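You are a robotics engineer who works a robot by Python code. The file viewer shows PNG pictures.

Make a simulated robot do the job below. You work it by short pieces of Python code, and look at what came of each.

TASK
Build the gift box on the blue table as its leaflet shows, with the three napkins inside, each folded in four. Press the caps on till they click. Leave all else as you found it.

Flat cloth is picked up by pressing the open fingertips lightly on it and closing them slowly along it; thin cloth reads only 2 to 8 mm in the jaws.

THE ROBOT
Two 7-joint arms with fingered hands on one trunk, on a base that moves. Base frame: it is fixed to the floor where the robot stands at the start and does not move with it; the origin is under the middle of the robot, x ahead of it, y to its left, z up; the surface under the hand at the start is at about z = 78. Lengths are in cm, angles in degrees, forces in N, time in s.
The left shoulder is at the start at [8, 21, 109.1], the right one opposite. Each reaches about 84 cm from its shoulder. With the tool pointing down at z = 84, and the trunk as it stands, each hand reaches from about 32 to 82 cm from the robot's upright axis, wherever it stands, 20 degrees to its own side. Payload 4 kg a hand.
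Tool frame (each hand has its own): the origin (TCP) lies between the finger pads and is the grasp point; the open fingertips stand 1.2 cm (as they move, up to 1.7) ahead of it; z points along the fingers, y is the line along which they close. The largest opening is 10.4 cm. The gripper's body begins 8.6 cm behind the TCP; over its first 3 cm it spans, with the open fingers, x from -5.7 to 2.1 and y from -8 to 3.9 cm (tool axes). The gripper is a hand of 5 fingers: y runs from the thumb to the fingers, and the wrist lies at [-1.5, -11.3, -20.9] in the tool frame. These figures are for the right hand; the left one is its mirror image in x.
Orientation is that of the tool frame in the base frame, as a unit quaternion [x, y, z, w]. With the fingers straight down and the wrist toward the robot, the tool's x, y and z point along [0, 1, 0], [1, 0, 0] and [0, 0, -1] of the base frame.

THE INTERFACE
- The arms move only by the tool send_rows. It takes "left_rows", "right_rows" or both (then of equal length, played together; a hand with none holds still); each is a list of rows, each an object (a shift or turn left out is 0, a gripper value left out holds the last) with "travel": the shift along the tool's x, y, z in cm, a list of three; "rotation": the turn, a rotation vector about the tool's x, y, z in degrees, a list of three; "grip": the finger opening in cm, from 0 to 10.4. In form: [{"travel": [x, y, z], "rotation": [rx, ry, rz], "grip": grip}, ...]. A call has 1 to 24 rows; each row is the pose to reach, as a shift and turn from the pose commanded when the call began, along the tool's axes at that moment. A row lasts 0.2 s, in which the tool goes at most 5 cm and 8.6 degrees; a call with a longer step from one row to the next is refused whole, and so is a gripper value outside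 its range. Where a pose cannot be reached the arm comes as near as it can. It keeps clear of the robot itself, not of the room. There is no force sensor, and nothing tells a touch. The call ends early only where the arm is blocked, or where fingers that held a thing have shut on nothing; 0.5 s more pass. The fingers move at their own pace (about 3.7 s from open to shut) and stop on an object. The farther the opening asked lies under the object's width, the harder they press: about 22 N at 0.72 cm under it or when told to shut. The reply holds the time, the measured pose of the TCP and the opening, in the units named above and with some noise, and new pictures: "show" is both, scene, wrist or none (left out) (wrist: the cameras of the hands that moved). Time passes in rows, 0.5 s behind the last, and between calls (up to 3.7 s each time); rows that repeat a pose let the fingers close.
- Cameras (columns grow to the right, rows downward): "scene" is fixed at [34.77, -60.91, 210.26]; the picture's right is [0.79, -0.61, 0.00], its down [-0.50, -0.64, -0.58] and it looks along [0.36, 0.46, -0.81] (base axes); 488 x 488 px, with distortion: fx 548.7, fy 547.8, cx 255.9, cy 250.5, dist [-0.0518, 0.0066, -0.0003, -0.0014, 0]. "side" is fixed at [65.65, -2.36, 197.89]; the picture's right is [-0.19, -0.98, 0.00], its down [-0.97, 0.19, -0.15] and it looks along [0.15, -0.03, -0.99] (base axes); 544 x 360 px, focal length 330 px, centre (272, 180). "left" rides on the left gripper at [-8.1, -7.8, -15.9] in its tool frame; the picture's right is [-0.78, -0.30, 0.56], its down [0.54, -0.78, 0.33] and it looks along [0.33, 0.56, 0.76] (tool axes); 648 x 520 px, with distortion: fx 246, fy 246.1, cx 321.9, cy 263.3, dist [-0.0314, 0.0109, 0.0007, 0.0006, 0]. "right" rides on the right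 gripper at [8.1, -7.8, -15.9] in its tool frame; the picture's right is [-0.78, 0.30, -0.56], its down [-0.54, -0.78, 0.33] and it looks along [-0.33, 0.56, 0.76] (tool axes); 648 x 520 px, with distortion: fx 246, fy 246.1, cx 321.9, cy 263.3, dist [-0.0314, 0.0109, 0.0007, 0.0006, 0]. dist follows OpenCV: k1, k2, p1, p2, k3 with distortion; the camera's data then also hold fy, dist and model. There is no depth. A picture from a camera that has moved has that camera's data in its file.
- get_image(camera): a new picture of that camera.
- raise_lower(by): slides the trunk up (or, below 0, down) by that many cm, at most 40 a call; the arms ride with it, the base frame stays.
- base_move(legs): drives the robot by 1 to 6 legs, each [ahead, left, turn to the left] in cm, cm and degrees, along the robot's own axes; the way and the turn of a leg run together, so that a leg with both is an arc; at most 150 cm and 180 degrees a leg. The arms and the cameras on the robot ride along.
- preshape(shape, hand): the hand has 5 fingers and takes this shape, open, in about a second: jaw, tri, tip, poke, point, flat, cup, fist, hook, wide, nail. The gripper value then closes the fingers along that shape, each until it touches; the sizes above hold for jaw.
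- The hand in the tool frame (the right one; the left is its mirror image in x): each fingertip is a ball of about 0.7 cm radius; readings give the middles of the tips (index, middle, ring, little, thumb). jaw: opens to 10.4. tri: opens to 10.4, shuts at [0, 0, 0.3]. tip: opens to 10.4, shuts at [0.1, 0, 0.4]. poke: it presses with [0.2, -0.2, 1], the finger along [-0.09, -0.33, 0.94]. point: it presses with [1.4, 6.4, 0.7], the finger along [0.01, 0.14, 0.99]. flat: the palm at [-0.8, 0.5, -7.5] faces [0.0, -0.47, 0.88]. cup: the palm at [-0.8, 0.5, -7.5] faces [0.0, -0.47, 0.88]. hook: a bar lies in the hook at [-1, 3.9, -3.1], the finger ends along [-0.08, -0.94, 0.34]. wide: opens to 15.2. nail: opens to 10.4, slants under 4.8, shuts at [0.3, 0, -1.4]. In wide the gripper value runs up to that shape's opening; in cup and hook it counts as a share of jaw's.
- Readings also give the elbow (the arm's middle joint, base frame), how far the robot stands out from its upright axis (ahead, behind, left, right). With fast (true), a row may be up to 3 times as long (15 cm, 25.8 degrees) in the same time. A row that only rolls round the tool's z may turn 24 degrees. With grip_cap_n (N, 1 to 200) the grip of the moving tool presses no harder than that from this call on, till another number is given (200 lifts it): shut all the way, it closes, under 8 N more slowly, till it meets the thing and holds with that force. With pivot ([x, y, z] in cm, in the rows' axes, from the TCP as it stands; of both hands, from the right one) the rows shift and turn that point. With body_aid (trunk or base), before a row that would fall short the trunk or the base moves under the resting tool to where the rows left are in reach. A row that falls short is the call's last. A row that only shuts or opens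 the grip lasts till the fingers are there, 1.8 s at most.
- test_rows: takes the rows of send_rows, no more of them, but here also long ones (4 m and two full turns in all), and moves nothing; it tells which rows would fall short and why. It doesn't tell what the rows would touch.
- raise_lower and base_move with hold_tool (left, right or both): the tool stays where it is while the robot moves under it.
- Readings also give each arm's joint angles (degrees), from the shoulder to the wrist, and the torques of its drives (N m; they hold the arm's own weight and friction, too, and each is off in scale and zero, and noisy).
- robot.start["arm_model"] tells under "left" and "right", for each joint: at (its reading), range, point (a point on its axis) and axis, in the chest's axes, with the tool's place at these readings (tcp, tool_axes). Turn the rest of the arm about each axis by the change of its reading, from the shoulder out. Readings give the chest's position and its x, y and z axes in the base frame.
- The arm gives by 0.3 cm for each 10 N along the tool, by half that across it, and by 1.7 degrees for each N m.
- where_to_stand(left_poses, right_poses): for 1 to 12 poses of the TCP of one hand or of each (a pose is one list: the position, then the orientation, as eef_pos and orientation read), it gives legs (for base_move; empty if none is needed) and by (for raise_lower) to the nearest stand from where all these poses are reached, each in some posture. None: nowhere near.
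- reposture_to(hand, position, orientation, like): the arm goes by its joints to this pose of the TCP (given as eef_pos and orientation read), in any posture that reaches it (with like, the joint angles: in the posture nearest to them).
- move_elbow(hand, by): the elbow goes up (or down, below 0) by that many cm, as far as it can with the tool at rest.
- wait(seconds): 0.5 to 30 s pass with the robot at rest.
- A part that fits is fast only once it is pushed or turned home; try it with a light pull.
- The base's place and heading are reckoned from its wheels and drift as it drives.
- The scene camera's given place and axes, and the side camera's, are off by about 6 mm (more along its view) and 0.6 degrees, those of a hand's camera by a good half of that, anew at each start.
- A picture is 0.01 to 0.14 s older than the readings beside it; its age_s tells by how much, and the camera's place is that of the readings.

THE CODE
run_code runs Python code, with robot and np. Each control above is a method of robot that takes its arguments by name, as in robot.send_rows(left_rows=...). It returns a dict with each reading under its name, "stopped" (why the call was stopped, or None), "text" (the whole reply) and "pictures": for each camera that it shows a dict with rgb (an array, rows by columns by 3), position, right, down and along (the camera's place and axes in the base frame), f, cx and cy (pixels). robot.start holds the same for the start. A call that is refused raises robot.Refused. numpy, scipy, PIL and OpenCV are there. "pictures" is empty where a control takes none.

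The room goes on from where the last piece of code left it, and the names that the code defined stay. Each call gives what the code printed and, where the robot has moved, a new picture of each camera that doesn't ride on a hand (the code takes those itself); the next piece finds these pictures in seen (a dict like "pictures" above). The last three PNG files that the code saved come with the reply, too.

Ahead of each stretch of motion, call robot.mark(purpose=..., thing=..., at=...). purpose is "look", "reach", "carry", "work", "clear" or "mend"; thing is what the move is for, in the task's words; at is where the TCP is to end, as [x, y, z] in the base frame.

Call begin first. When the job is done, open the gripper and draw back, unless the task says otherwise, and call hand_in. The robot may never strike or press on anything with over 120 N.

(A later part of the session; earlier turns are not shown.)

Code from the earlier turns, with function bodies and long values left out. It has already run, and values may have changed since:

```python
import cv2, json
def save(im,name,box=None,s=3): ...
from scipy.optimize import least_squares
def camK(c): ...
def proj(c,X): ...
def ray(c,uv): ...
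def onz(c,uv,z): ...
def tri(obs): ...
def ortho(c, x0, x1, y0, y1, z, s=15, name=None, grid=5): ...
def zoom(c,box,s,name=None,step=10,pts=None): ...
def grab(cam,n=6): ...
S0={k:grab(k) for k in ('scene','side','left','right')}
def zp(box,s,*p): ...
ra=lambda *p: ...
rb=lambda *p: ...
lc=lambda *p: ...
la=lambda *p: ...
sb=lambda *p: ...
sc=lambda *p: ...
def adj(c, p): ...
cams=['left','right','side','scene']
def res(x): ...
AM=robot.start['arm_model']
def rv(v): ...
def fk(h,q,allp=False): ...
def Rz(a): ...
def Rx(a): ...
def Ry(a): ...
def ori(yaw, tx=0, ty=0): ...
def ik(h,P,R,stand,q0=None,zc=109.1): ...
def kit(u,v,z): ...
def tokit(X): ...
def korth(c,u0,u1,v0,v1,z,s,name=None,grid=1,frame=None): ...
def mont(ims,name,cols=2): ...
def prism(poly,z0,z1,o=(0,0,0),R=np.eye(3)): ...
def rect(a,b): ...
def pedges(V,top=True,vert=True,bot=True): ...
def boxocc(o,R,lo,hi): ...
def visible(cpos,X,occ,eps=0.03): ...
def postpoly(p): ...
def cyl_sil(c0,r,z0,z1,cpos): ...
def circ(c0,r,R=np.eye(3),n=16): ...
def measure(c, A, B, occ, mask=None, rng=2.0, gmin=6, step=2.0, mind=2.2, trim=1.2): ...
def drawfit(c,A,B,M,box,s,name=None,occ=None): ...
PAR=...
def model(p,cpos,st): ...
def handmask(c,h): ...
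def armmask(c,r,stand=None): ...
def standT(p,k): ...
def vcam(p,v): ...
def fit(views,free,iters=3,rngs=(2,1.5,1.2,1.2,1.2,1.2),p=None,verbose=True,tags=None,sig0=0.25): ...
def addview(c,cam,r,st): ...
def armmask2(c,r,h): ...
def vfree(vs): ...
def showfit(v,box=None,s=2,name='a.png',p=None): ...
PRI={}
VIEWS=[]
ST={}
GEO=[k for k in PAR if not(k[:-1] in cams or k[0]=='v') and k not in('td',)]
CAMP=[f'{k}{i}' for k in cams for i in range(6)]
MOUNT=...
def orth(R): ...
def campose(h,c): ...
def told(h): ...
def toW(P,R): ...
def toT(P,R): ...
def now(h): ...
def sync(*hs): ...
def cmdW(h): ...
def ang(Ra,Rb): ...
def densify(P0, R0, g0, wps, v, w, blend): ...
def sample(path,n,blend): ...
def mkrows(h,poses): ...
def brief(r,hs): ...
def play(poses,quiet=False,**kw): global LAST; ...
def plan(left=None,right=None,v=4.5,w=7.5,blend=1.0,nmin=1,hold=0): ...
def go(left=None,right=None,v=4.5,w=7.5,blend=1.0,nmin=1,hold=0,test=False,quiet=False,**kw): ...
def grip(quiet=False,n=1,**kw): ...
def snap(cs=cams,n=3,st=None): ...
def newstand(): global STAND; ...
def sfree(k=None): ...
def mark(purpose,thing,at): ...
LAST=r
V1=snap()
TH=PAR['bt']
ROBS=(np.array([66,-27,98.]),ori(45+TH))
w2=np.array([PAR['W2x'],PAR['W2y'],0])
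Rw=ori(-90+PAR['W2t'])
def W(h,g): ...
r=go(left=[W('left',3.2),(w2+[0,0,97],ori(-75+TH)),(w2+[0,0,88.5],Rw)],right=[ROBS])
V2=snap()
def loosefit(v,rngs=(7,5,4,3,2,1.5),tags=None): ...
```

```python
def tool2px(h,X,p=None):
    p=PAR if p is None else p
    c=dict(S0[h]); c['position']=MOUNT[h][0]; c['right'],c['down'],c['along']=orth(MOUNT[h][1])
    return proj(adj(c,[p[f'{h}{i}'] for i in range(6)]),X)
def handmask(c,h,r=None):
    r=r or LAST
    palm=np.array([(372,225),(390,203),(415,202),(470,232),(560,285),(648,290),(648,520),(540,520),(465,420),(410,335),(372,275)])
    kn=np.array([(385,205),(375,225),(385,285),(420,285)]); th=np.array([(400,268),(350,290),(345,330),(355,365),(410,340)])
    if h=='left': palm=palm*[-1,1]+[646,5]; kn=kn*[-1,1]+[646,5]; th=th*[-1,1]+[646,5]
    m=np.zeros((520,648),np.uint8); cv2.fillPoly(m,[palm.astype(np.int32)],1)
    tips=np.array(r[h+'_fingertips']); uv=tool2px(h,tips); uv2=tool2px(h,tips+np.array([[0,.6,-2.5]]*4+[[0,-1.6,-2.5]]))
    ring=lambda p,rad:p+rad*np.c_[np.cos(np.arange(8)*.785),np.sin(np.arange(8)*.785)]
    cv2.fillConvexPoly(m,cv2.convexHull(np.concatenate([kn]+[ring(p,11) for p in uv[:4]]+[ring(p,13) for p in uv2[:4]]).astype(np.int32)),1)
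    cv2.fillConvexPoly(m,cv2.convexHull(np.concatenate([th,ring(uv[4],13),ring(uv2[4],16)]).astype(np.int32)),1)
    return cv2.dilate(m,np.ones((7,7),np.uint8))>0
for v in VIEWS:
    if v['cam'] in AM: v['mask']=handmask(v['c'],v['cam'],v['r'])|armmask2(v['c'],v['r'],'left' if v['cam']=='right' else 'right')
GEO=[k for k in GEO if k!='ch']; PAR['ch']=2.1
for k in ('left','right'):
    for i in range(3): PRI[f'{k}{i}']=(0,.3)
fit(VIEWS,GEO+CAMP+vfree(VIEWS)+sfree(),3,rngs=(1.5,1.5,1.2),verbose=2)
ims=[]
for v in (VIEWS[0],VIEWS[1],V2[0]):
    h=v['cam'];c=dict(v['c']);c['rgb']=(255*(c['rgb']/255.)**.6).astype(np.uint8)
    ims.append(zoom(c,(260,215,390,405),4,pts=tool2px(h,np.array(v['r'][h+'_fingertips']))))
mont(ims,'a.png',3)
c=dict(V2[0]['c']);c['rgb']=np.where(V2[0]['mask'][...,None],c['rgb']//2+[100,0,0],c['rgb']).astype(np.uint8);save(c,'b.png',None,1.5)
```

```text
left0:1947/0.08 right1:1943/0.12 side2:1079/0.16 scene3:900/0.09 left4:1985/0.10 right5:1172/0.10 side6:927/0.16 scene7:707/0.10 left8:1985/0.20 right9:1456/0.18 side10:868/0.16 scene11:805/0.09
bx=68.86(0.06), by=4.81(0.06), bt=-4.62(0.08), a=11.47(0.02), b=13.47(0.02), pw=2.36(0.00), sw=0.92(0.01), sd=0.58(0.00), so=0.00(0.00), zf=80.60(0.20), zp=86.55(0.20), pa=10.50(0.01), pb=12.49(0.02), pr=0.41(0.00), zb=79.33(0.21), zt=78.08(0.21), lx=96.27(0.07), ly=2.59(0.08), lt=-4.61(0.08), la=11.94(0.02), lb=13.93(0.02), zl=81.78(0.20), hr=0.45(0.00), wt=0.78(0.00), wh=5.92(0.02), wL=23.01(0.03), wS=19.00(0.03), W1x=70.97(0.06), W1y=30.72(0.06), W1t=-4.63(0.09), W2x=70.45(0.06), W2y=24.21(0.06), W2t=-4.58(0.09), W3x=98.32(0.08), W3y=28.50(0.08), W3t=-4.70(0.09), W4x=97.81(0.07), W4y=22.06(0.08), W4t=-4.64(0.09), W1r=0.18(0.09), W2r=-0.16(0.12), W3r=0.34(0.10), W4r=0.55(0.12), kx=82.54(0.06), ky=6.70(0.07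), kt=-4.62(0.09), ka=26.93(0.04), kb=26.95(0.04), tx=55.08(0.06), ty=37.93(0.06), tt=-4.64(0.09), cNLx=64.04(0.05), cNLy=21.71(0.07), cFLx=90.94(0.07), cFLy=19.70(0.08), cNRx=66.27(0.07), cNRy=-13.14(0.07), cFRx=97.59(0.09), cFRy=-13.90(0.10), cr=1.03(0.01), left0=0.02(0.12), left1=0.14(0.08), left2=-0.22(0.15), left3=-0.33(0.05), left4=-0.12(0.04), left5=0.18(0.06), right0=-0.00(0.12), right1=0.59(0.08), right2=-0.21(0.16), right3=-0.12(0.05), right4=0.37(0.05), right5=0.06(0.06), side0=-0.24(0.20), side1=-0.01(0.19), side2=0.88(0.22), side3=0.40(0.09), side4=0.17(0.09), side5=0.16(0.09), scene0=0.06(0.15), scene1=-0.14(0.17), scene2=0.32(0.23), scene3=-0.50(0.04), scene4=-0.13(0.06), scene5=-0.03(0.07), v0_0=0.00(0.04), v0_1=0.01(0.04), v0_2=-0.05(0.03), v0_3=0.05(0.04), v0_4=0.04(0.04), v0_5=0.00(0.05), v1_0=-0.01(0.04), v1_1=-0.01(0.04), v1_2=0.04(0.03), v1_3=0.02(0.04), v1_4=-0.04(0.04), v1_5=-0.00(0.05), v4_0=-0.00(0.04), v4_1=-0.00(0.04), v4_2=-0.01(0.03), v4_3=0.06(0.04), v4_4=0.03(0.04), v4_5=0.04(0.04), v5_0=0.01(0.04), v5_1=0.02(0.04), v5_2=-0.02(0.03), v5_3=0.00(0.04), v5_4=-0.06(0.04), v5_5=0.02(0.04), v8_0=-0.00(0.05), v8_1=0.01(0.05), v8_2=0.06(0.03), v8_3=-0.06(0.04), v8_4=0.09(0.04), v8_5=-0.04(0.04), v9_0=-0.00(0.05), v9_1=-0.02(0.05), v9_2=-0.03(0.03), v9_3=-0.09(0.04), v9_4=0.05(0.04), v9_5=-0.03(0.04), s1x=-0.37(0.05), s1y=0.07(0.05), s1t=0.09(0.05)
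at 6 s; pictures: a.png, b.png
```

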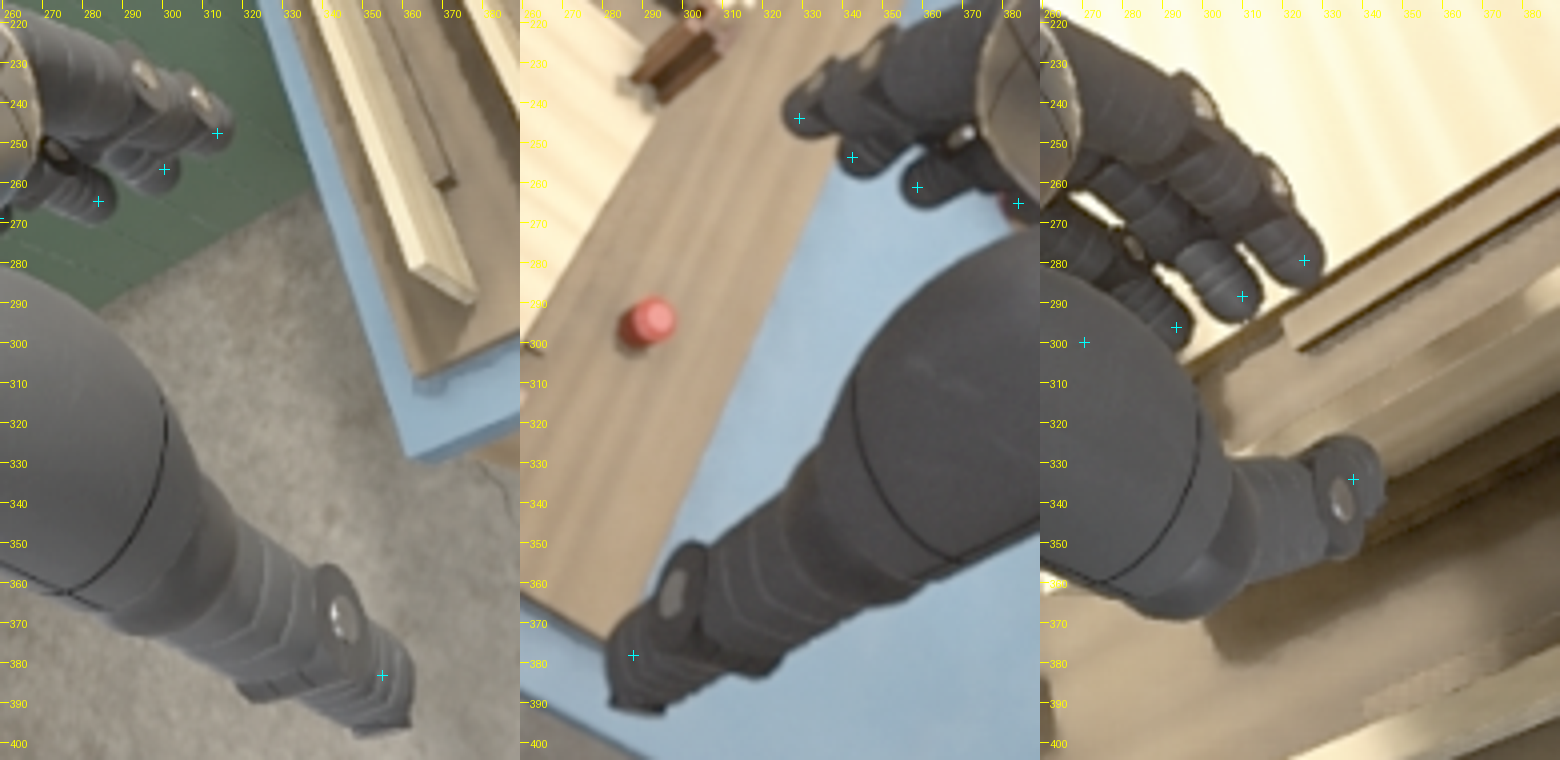

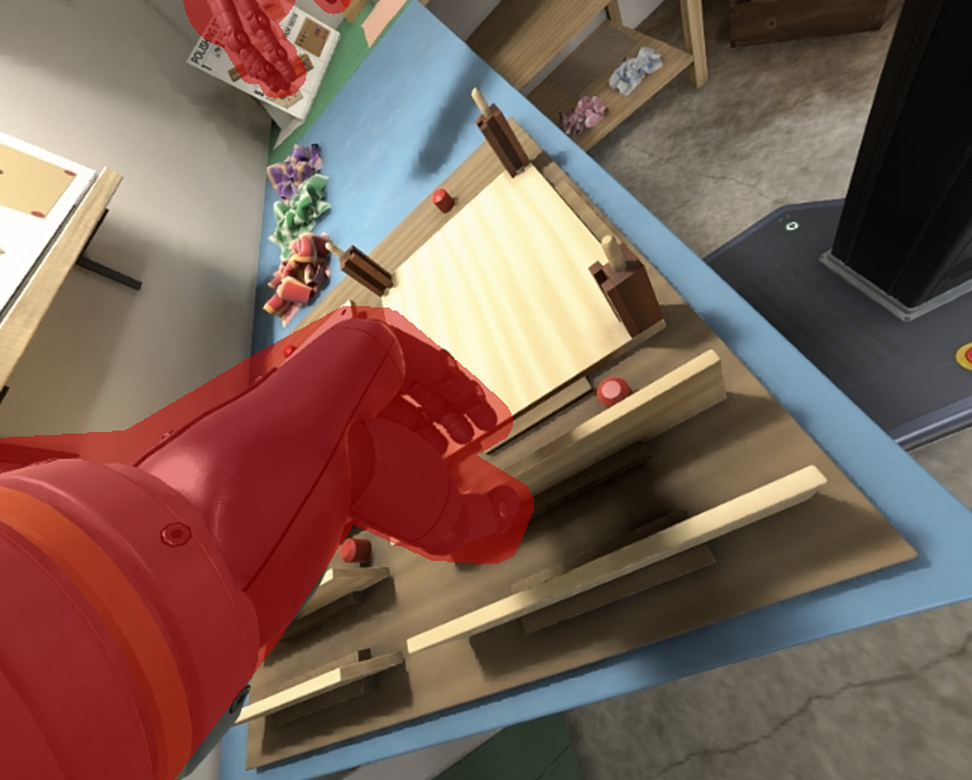

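```python
TH=PAR['bt'];BC=np.array([PAR['bx'],PAR['by'],0])
sync()
w2=np.array([PAR['W2x'],PAR['W2y'],0]); Rw=ori(-90+PAR['W2t'])
go(left=[(w2+[0,0,86.5],Rw),(w2+[0,0,83.5],Rw,None,2)],quiet=True)
r=grip(left=0)
print(r['left_fingertips'])
V3=snap(['left','right'])
showfit(V3[0],box=(200,150,600,450),s=3.5,name='a.png')
```

```text
t=9.0 stopped=None
 left: P=[70.39 24.19 83.54] err=[-0.06 -0.02  0.04] rot=[-0.22 -0.16 -0.52] open=0.0 q=[62, 58, -67, 95, 92, -97, -62]
[[-0.38, 0.43, 0.48], [1.17, 0.48, 0.33], [2.87, 0.39, 0.06], [4.28, 0.29, -1.26], [-0.02, -1.17, 0.24]]
at 9 s; pictures: scene, side, a.png
```

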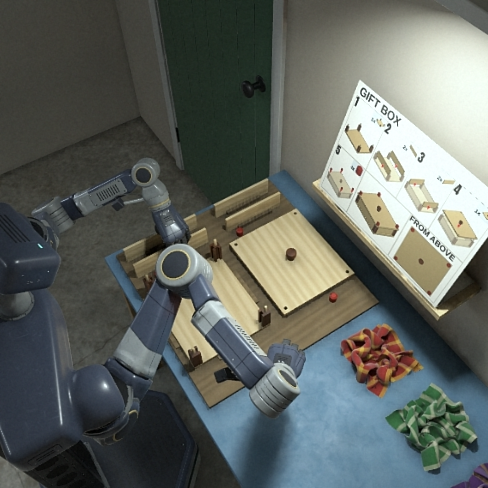

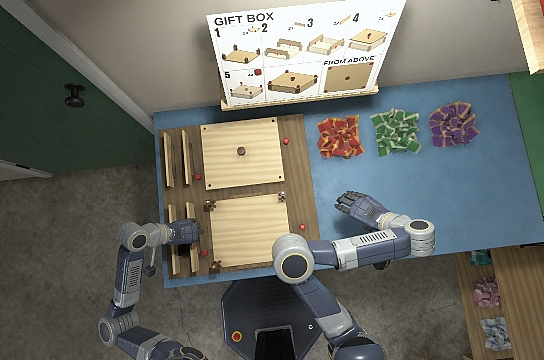

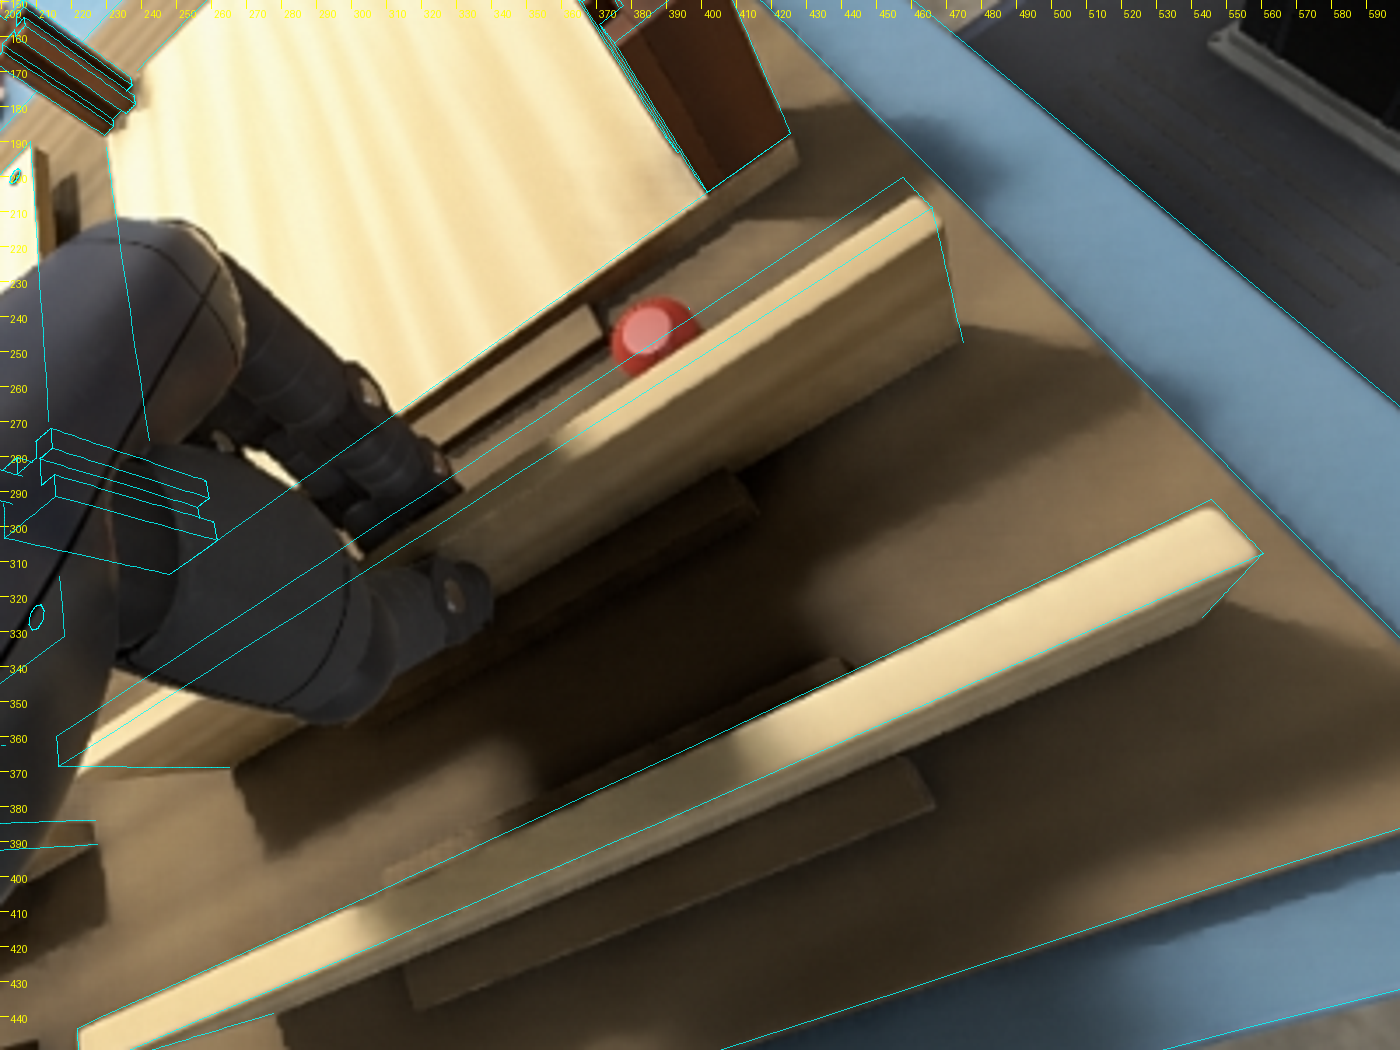

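```python
mark('carry','long wall of the gift box',kit(10.3,0,85))
P,R=cmdW('left')
r=go(left=[(P+[0,0,2],R,None,1.2),(P+[0,0,11.5],R)])
print(r['left_fingertips'])
def heldfun(name,h,P,R):
    # wall pose from the tool pose and in-hand parameters
    def f(p):
        Rh=R@rv(np.radians([p[name+'h3'],p[name+'h4'],p[name+'h5']]))@HR[name]
        c=P+R@np.array([p[name+'h0'],p[name+'h1'],p[name+'h2']])
        return c-Rh@np.array([0,0,p['wh']-1.5]),Rh
    return f
HR={}
def inithold(name,h,P,R,ow,Rw):
    HR[name]=R.T@Rw; c=R.T@(ow+Rw@np.array([0,0,PAR['wh']-1.5])-P)
    for i in range(6): PAR[f'{name}h{i}']=c[i] if i<3 else 0.
def hfree(name): return [f'{name}h{i}' for i in range(6)]
inithold('W2','left',P,R,w2+[0,0,PAR['zb']],Rz(PAR['W2t'])); PAR['W2h1']=-.35
ST['W2']=heldfun('W2','left',*now('left'))
V4=snap()
showfit(V4[0],box=(200,150,600,450),s=3.5,name='a.png');showfit(V4[1],box=(0,0,400,300),s=3.5,name='b.png')
```

```text
t=11.0 stopped=None
 left: P=[70.46 24.23 94.98] err=[ 0.01  0.02 -0.02] rot=[-0.25 -0.11 -0.21] open=0.0 q=[59, 75, -59, 94, 108, -100, -52]
[[-0.63, 0.8, 0.57], [1.22, 0.52, 0.34], [2.86, 0.24, -0.1], [4.2, 0.11, -1.23], [-0.17, -1.0, 0.28]]
at 11 s; pictures: scene, side, a.png, b.png
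```

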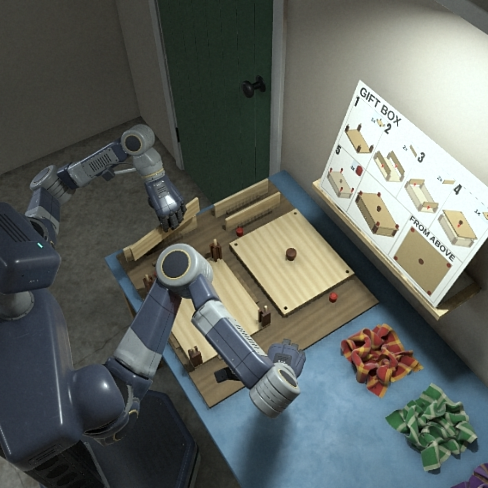

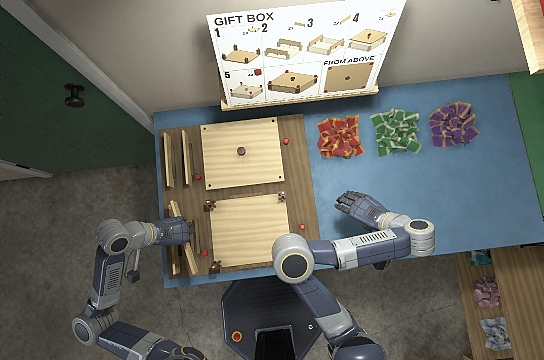

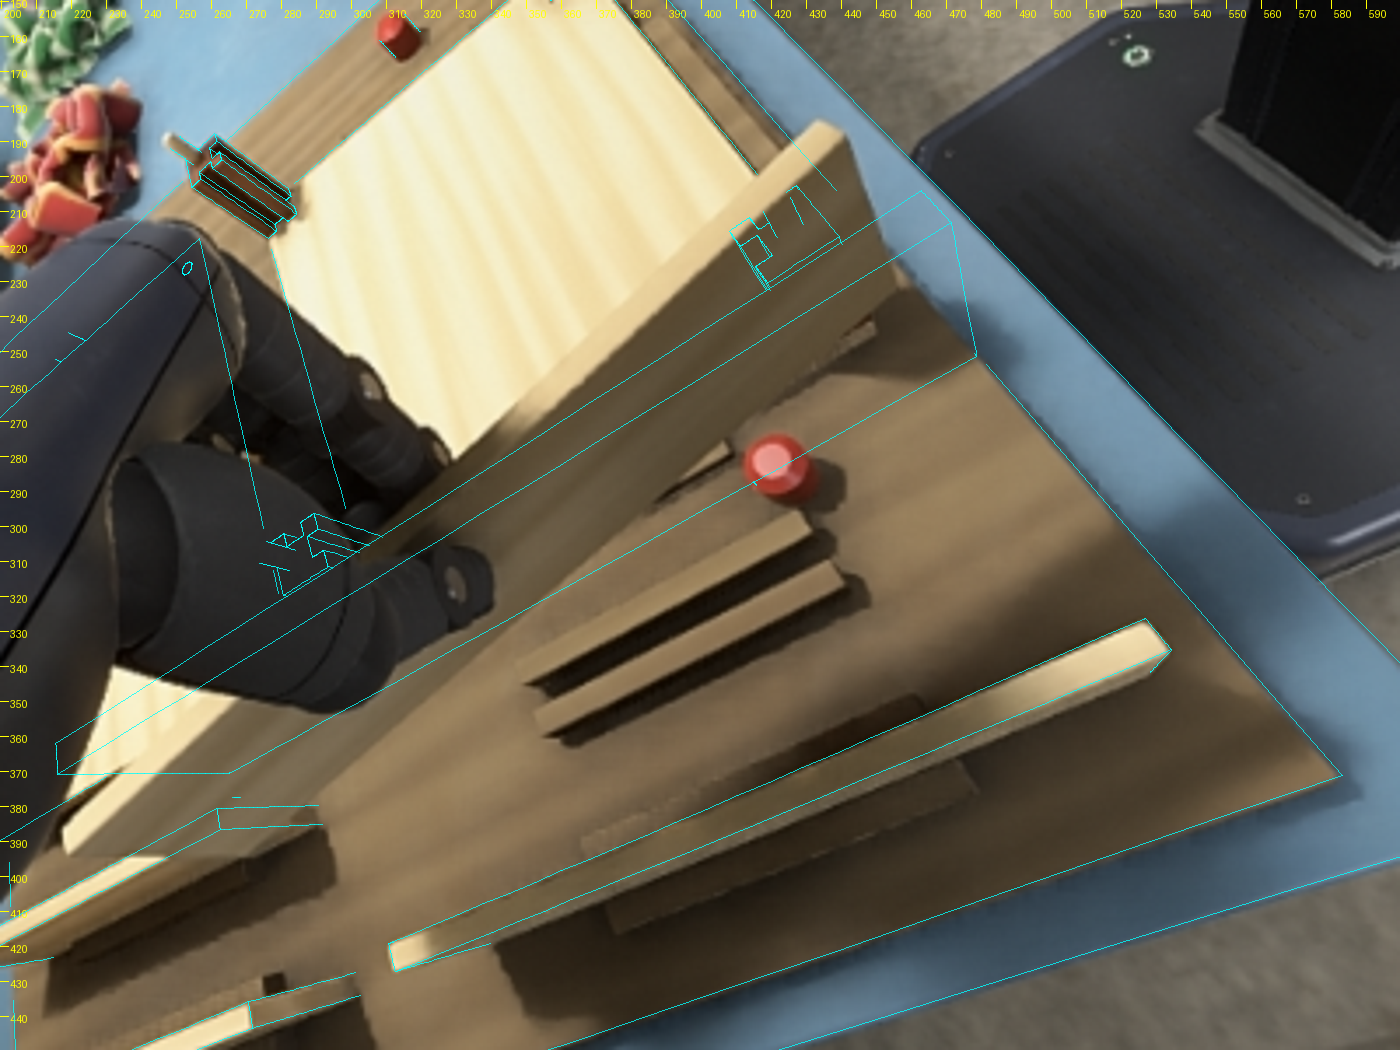

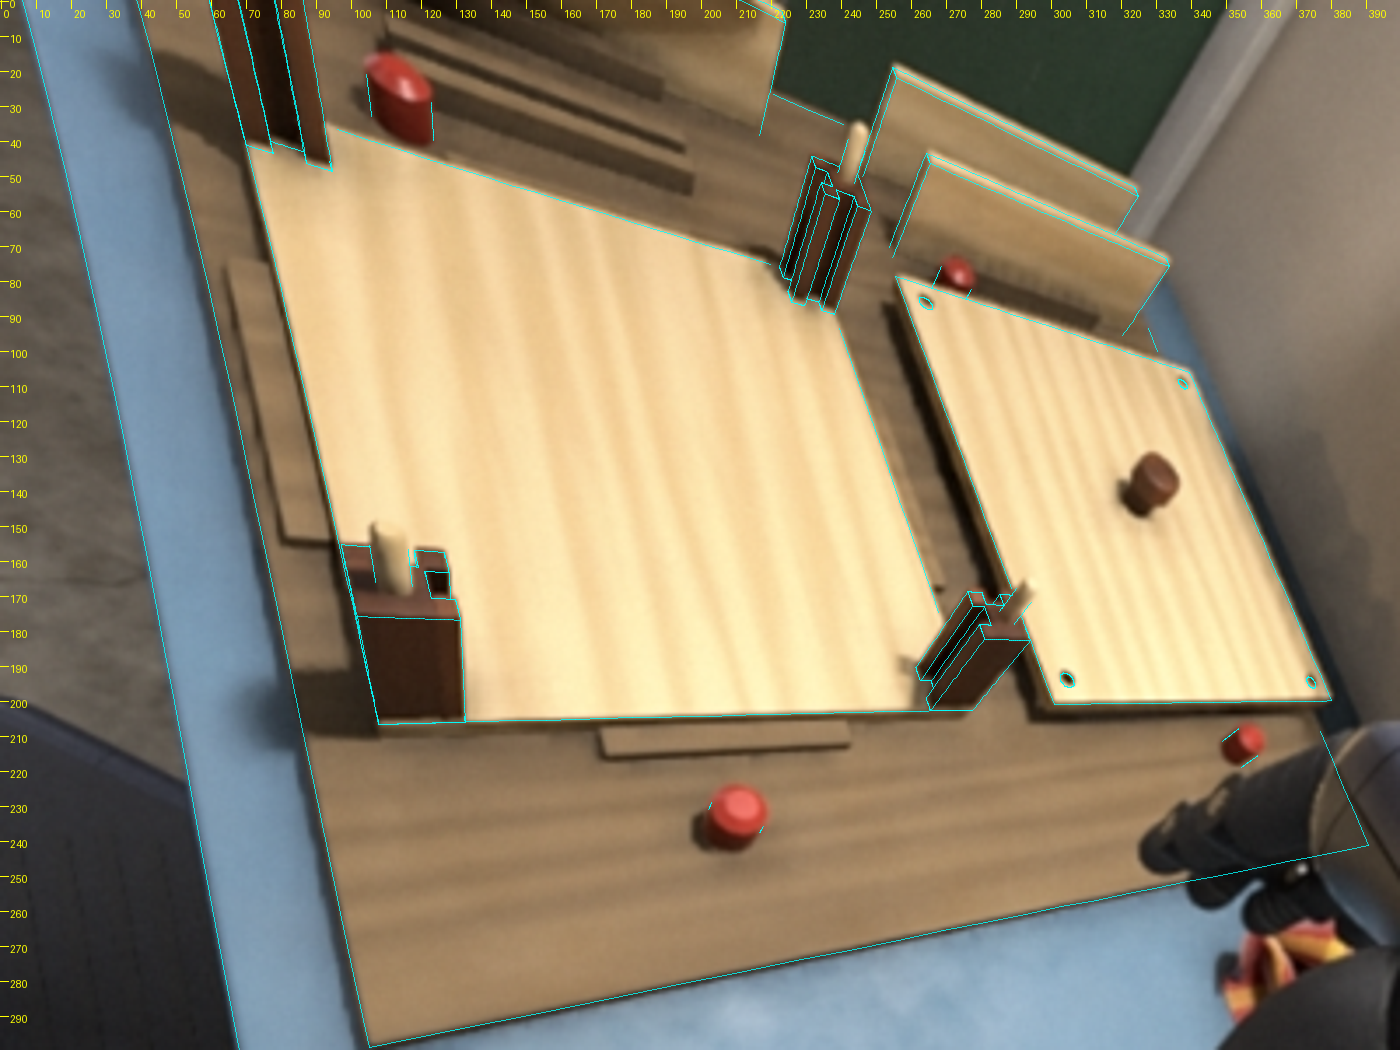

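```python
def ptfit(v,name,pts):
    c=vcam(PAR,v); f=v['st'][name]; ks=hfree(name)
    def rs(x):
        p=dict(PAR);p.update(zip(ks,x)); o,R=f(p)
        return np.concatenate([proj(c,o+R@np.array(X))-uv for X,uv in pts])
    s=least_squares(rs,[PAR[k] for k in ks]); PAR.update(zip(ks,s.x)); print(s.x,s.fun)
z=lambda *p:zp((200,150),3.5,*p); L=11.5;H=PAR['wh']
ptfit(V4[0],'W2',[((-L,-.4,H),z(822,120)),((-L,.4,H),z(845,136)),((-L,.4,0),z(897,290)),((L,-.4,H),z(62,825)),((L,.4,H),z(70,855)),((L,.4,0),z(243,858))])
fit([V4[0],V4[2],V4[3]],hfree('W2')+vfree(V4[:1]),4,rngs=(3,2,1.5,1.2))
showfit(V4[0],box=(200,150,500,420),s=4.5,name='a.png');showfit(V4[3],box=(100,170,230,290),s=9,name='b.png')
```

```text
[ -0.13   0.05   0.05   3.7    2.55 -13.21] [-1.07 -0.13  1.19  0.16 -0.29  0.1   0.1  -0.36 -0.64  0.19  0.77  0.03]
left14:1829/0.16 side16:878/0.16 scene17:785/0.09
W2h0=-0.07(0.01), W2h1=-0.06(0.01), W2h2=-0.17(0.01), W2h3=3.45(0.13), W2h4=1.09(0.07), W2h5=-12.46(0.04)
at 11 s; pictures: a.png, b.png
```

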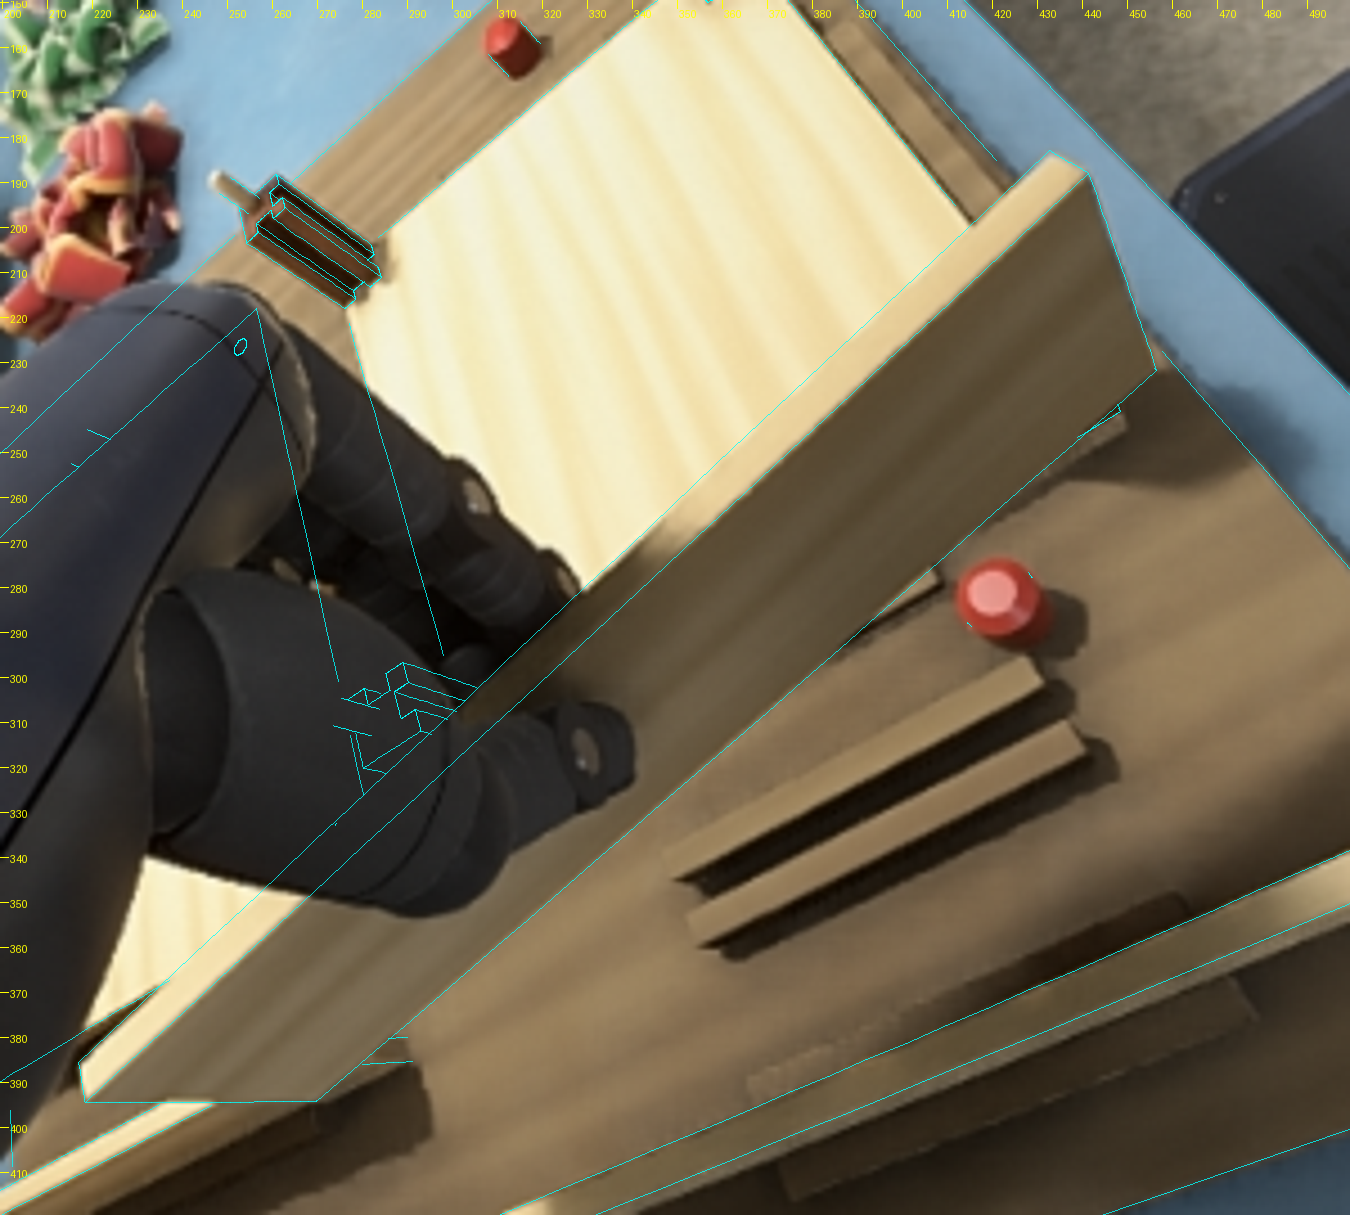

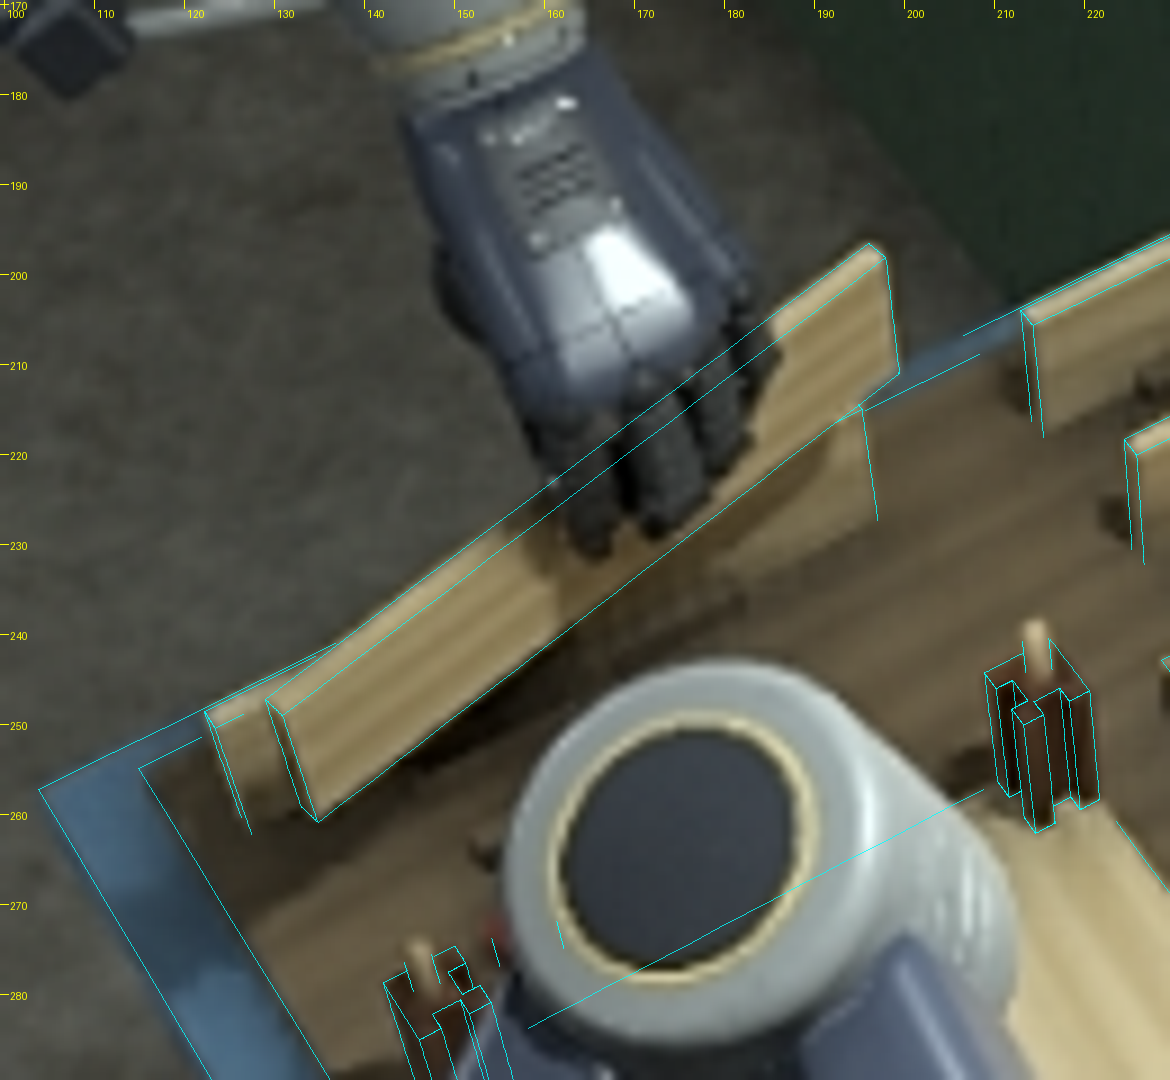

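```python
def slotpose(which,zb):
    p=PAR; o=np.array([p['bx'],p['by'],0]);R=Rz(p['bt']);ca,cb=p['a']-p['pw']/2,p['b']-p['pw']/2
    u,v,t={'near':(-ca,0,90),'far':(ca,0,90),'left':(0,cb,0),'right':(0,-cb,0)}[which]
    return o+R@[u,v,zb],R@Rz(t)
def toolfor(name,o,Rw):
    oh,Rh=heldfun(name,'left',np.zeros(3),np.eye(3))(PAR); R=Rw@Rh.T; return o-R@oh,R
print(LAST['right_elbow'],LAST['left_elbow'])
Pa,Ra=toolfor('W2',*slotpose('far',91)); Pb,Rb=toolfor('W2',*slotpose('far',87.4))
go(left=[(Pa,Ra),(Pb,Rb,None,1.8)],test=True)
r=go(left=[(Pa,Ra),(Pa+[0,0,-1],Ra,None,1.),(Pb,Rb,None,1.8)],blend=.7)
print(r['left_fingertips'])
ST['W2']=heldfun('W2','left',*now('left'))
V5=snap()
def wallerr(name,which,v):
    o,R=v['st'][name](PAR); o0,R0=slotpose(which,PAR['zp']); L=(PAR['wL'] if name in('W1','W2') else PAR['wS'])/2
    for s in (1,-1): print('end',s,'bottom',R0.T@(o+R@[s*L,0,0]-o0)-[s*L,0,0],'top',R0.T@(o+R@[s*L,0,6]-o0)-[s*L,0,6])
fit(V5,hfree('W2')+vfree(V5),4,rngs=(3,2,1.5,1.2),verbose=2); wallerr('W2','far',V5[0])
showfit(V5[0],box=(200,120,530,420),s=4.2,name='a.png');showfit(V5[1],box=(180,0,380,230),s=6,name='b.png')
```

```text
[59.8, -5.8, 119.3] [52.2, 50.1, 100.3]
13 rows; every row is in reach
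left fingertips at the last pose, as now bent (base frame): [[80.1, 3.0, 91.4], [80.3, 4.8, 91.7], [80.5, 6.4, 91.9], [80.7, 7.8, 93.2], [78.5, 3.9, 91.6]]
t=14.7 stopped=None
 left: P=[79.07  3.91 91.73] err=[-0.13 -0.1   0.07] rot=[-0.31 -0.21 -0.38] open=0.0 q=[26, 83, -77, 102, 50, -82, 60]
[[-0.57, 0.7, 0.57], [1.04, 0.43, 0.34], [2.8, 0.16, 0.16], [4.2, 0.11, -1.23], [-0.07, -0.97, 0.3]]
left18:1573/0.18 right19:1360/0.22 side20:749/0.17 scene21:663/0.11
W2h0=0.00(0.01), W2h1=-0.03(0.01), W2h2=-0.05(0.02), W2h3=2.76(0.13), W2h4=1.51(0.13), W2h5=-10.71(0.09), v18_0=0.05(0.01), v18_1=0.01(0.01), v18_2=0.01(0.01), v18_3=0.13(0.02), v18_4=-0.03(0.02), v18_5=0.10(0.01), v19_0=-0.00(0.01), v19_1=0.00(0.01), v19_2=-0.04(0.02), v19_3=-0.10(0.02), v19_4=0.03(0.02), v19_5=-0.04(0.01)
end 1 bottom [-0.06 -0.43  0.84] top [-0.07 -0.33  0.83]
end -1 bottom [-0.04  0.42  0.78] top [-0.05  0.52  0.78]
at 15 s; pictures: scene, side, a.png, b.png
```

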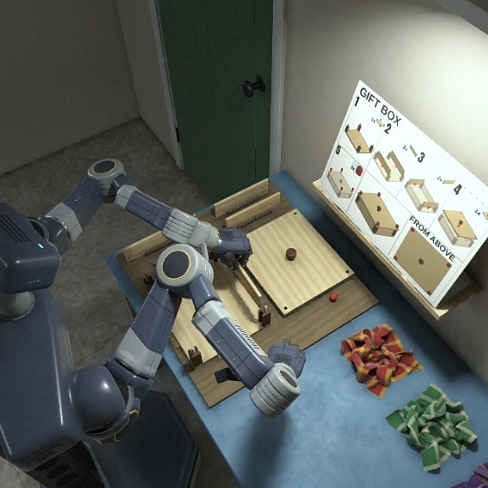

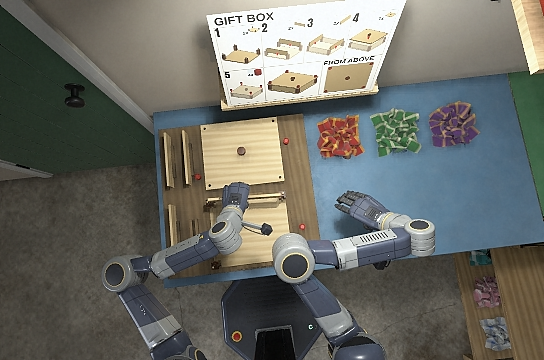

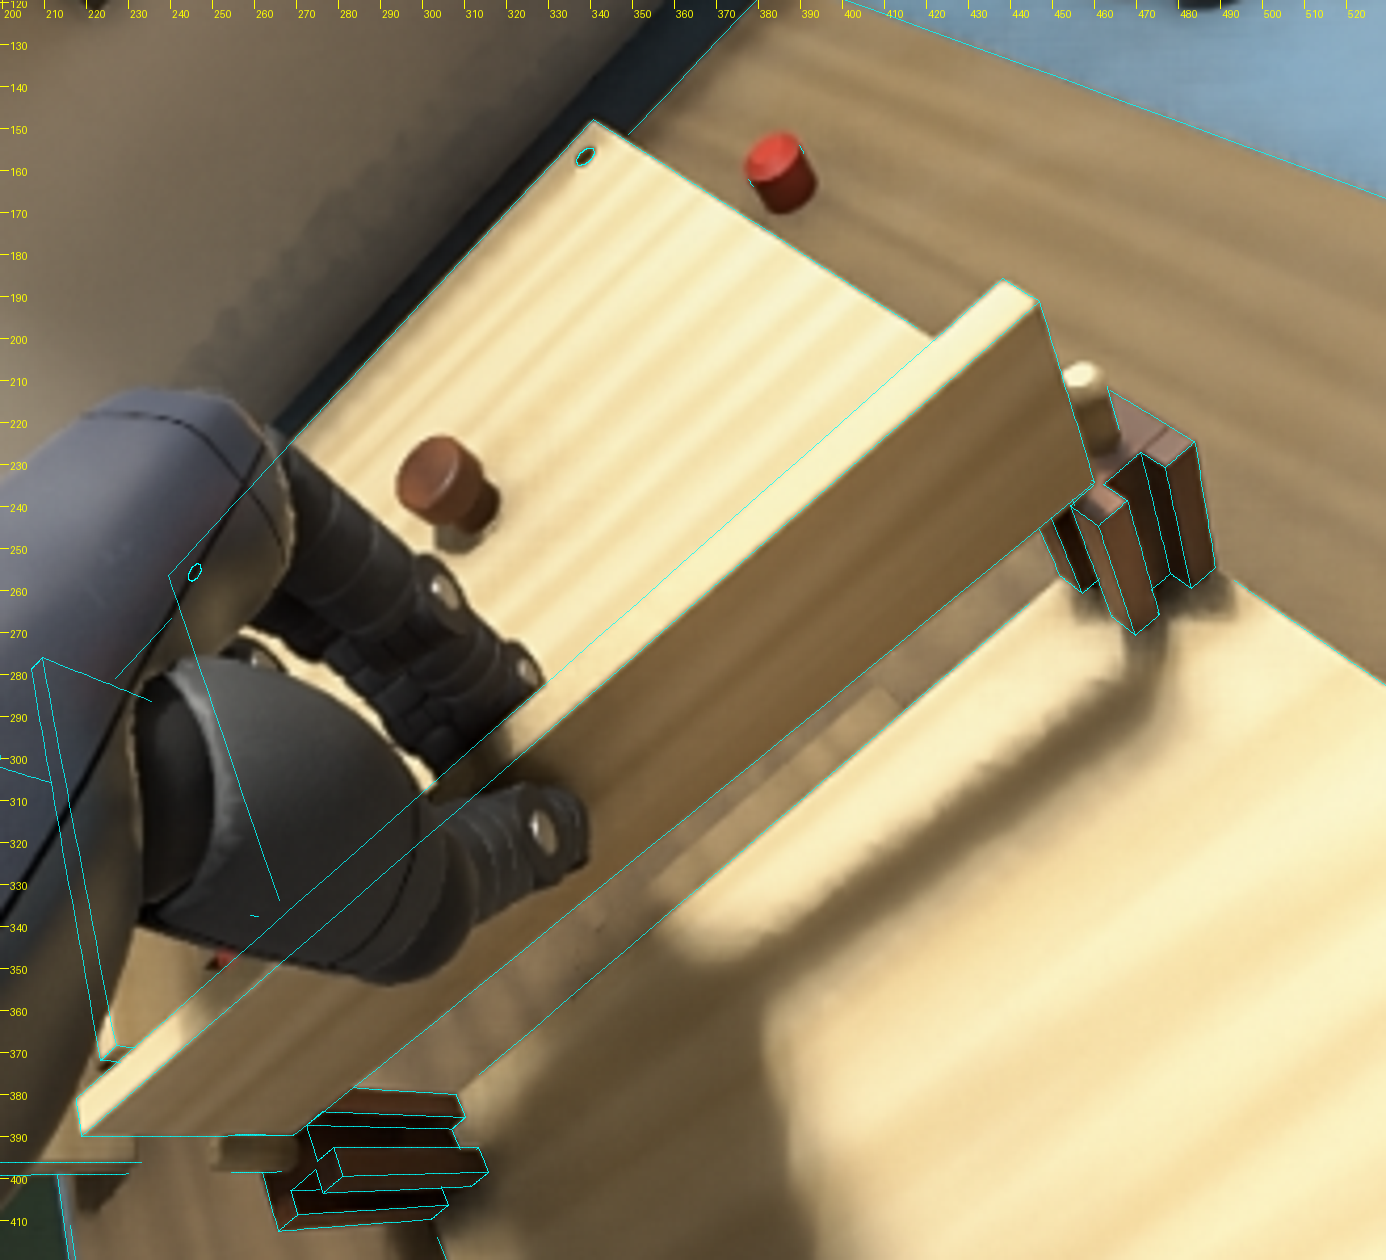

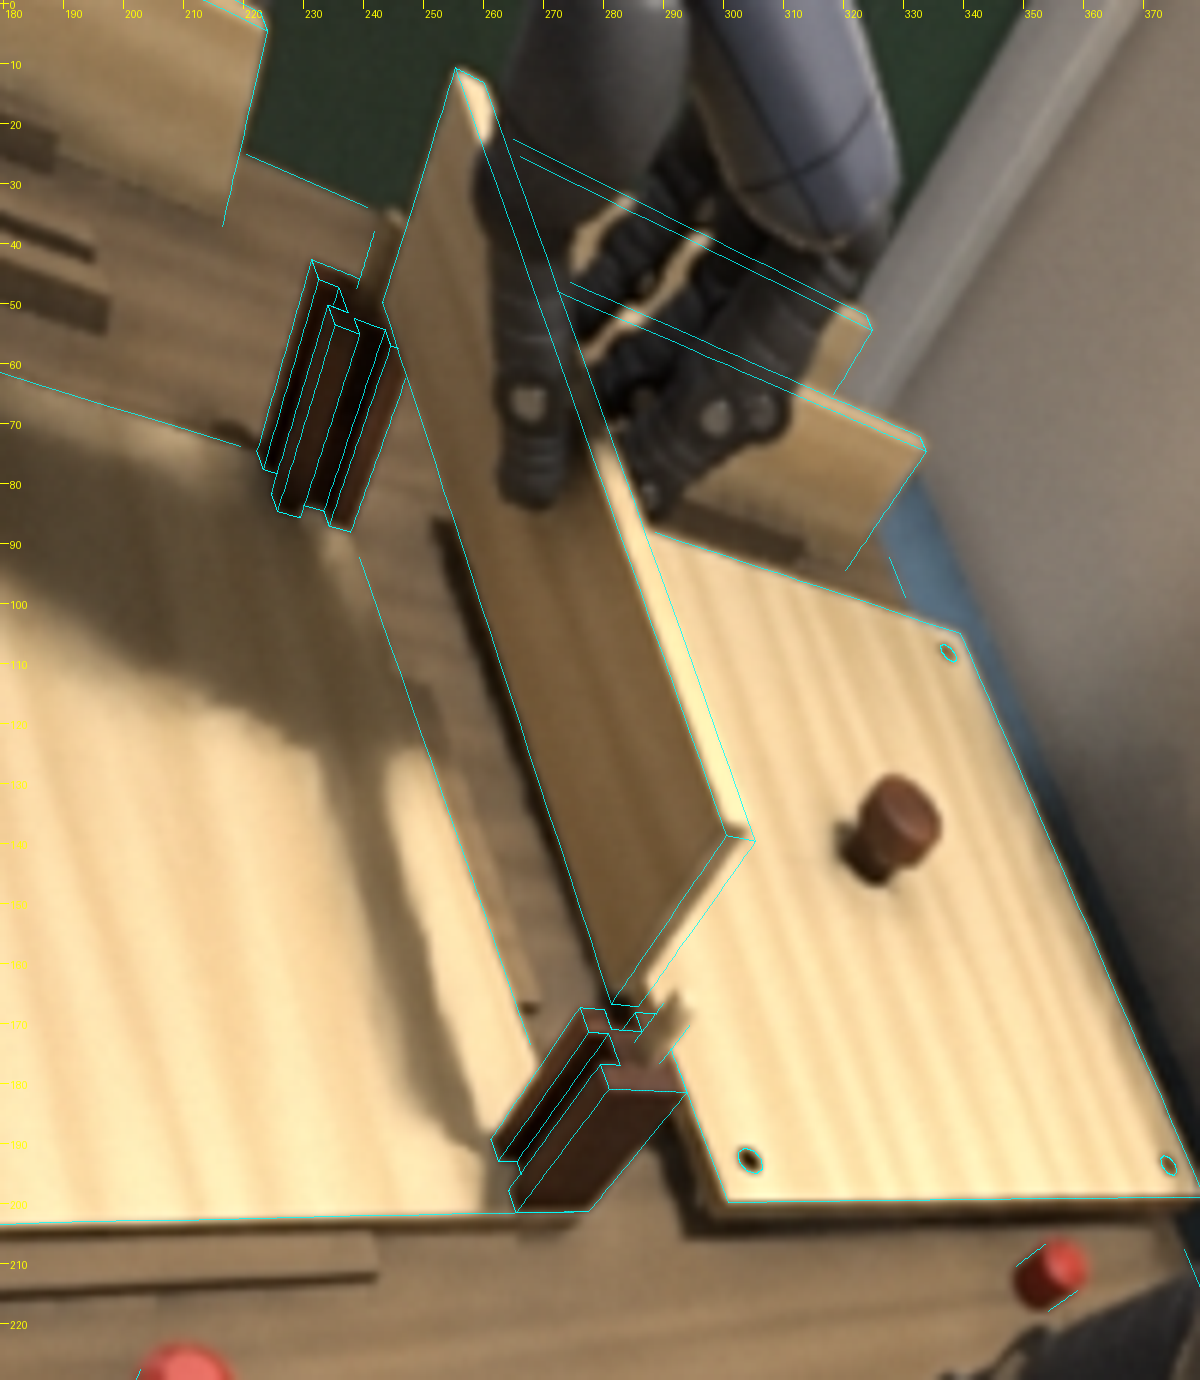

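```python
def corr(name,which,zb,v,h='left'):
    o,R=v['st'][name](PAR); o0,R0=slotpose(which,zb); dR=R0@R.T; P,Rc=cmdW(h)
    return o0+dR@(P-o),dR@Rc
def wallsnap(name,which,rngs=(3,2,1.5,1.2),cs=cams):
    ST[name]=heldfun(name,'left',*now('left')); V=snap(cs)
    fit(V,hfree(name)+vfree(V),len(rngs),rngs=rngs); wallerr(name,which,V[0]); return V
r=go(left=[corr('W2','far',PAR['zp']+.25,V5[0])],nmin=2)
V6=wallsnap('W2','far')
showfit(V6[0],box=(400,160,510,290),s=8,name='a.png');showfit(V6[0],box=(200,340,330,430),s=8,name='b.png');showfit(V6[1],box=(210,0,330,215),s=6,name='c.png')
```

```text
t=15.7 stopped=None
 left: P=[79.12  3.98 91.22] err=[-0.15 -0.1   0.12] rot=[-0.09  0.08 -0.23] open=0.0 q=[25, 82, -78, 100, 50, -83, 62]
left22:1517/0.17 right23:1345/0.19 side24:753/0.17 scene25:665/0.10
W2h0=0.09(0.01), W2h1=-0.09(0.01), W2h2=-0.14(0.01), W2h3=2.58(0.10), W2h4=0.41(0.06), W2h5=-10.32(0.04)
end 1 bottom [0.04 0.05 0.2 ] top [0.14 0.02 0.2 ]
end -1 bottom [0.04 0.15 0.57] top [0.14 0.13 0.57]
at 16 s; pictures: scene, side, a.png, b.png, c.png
```

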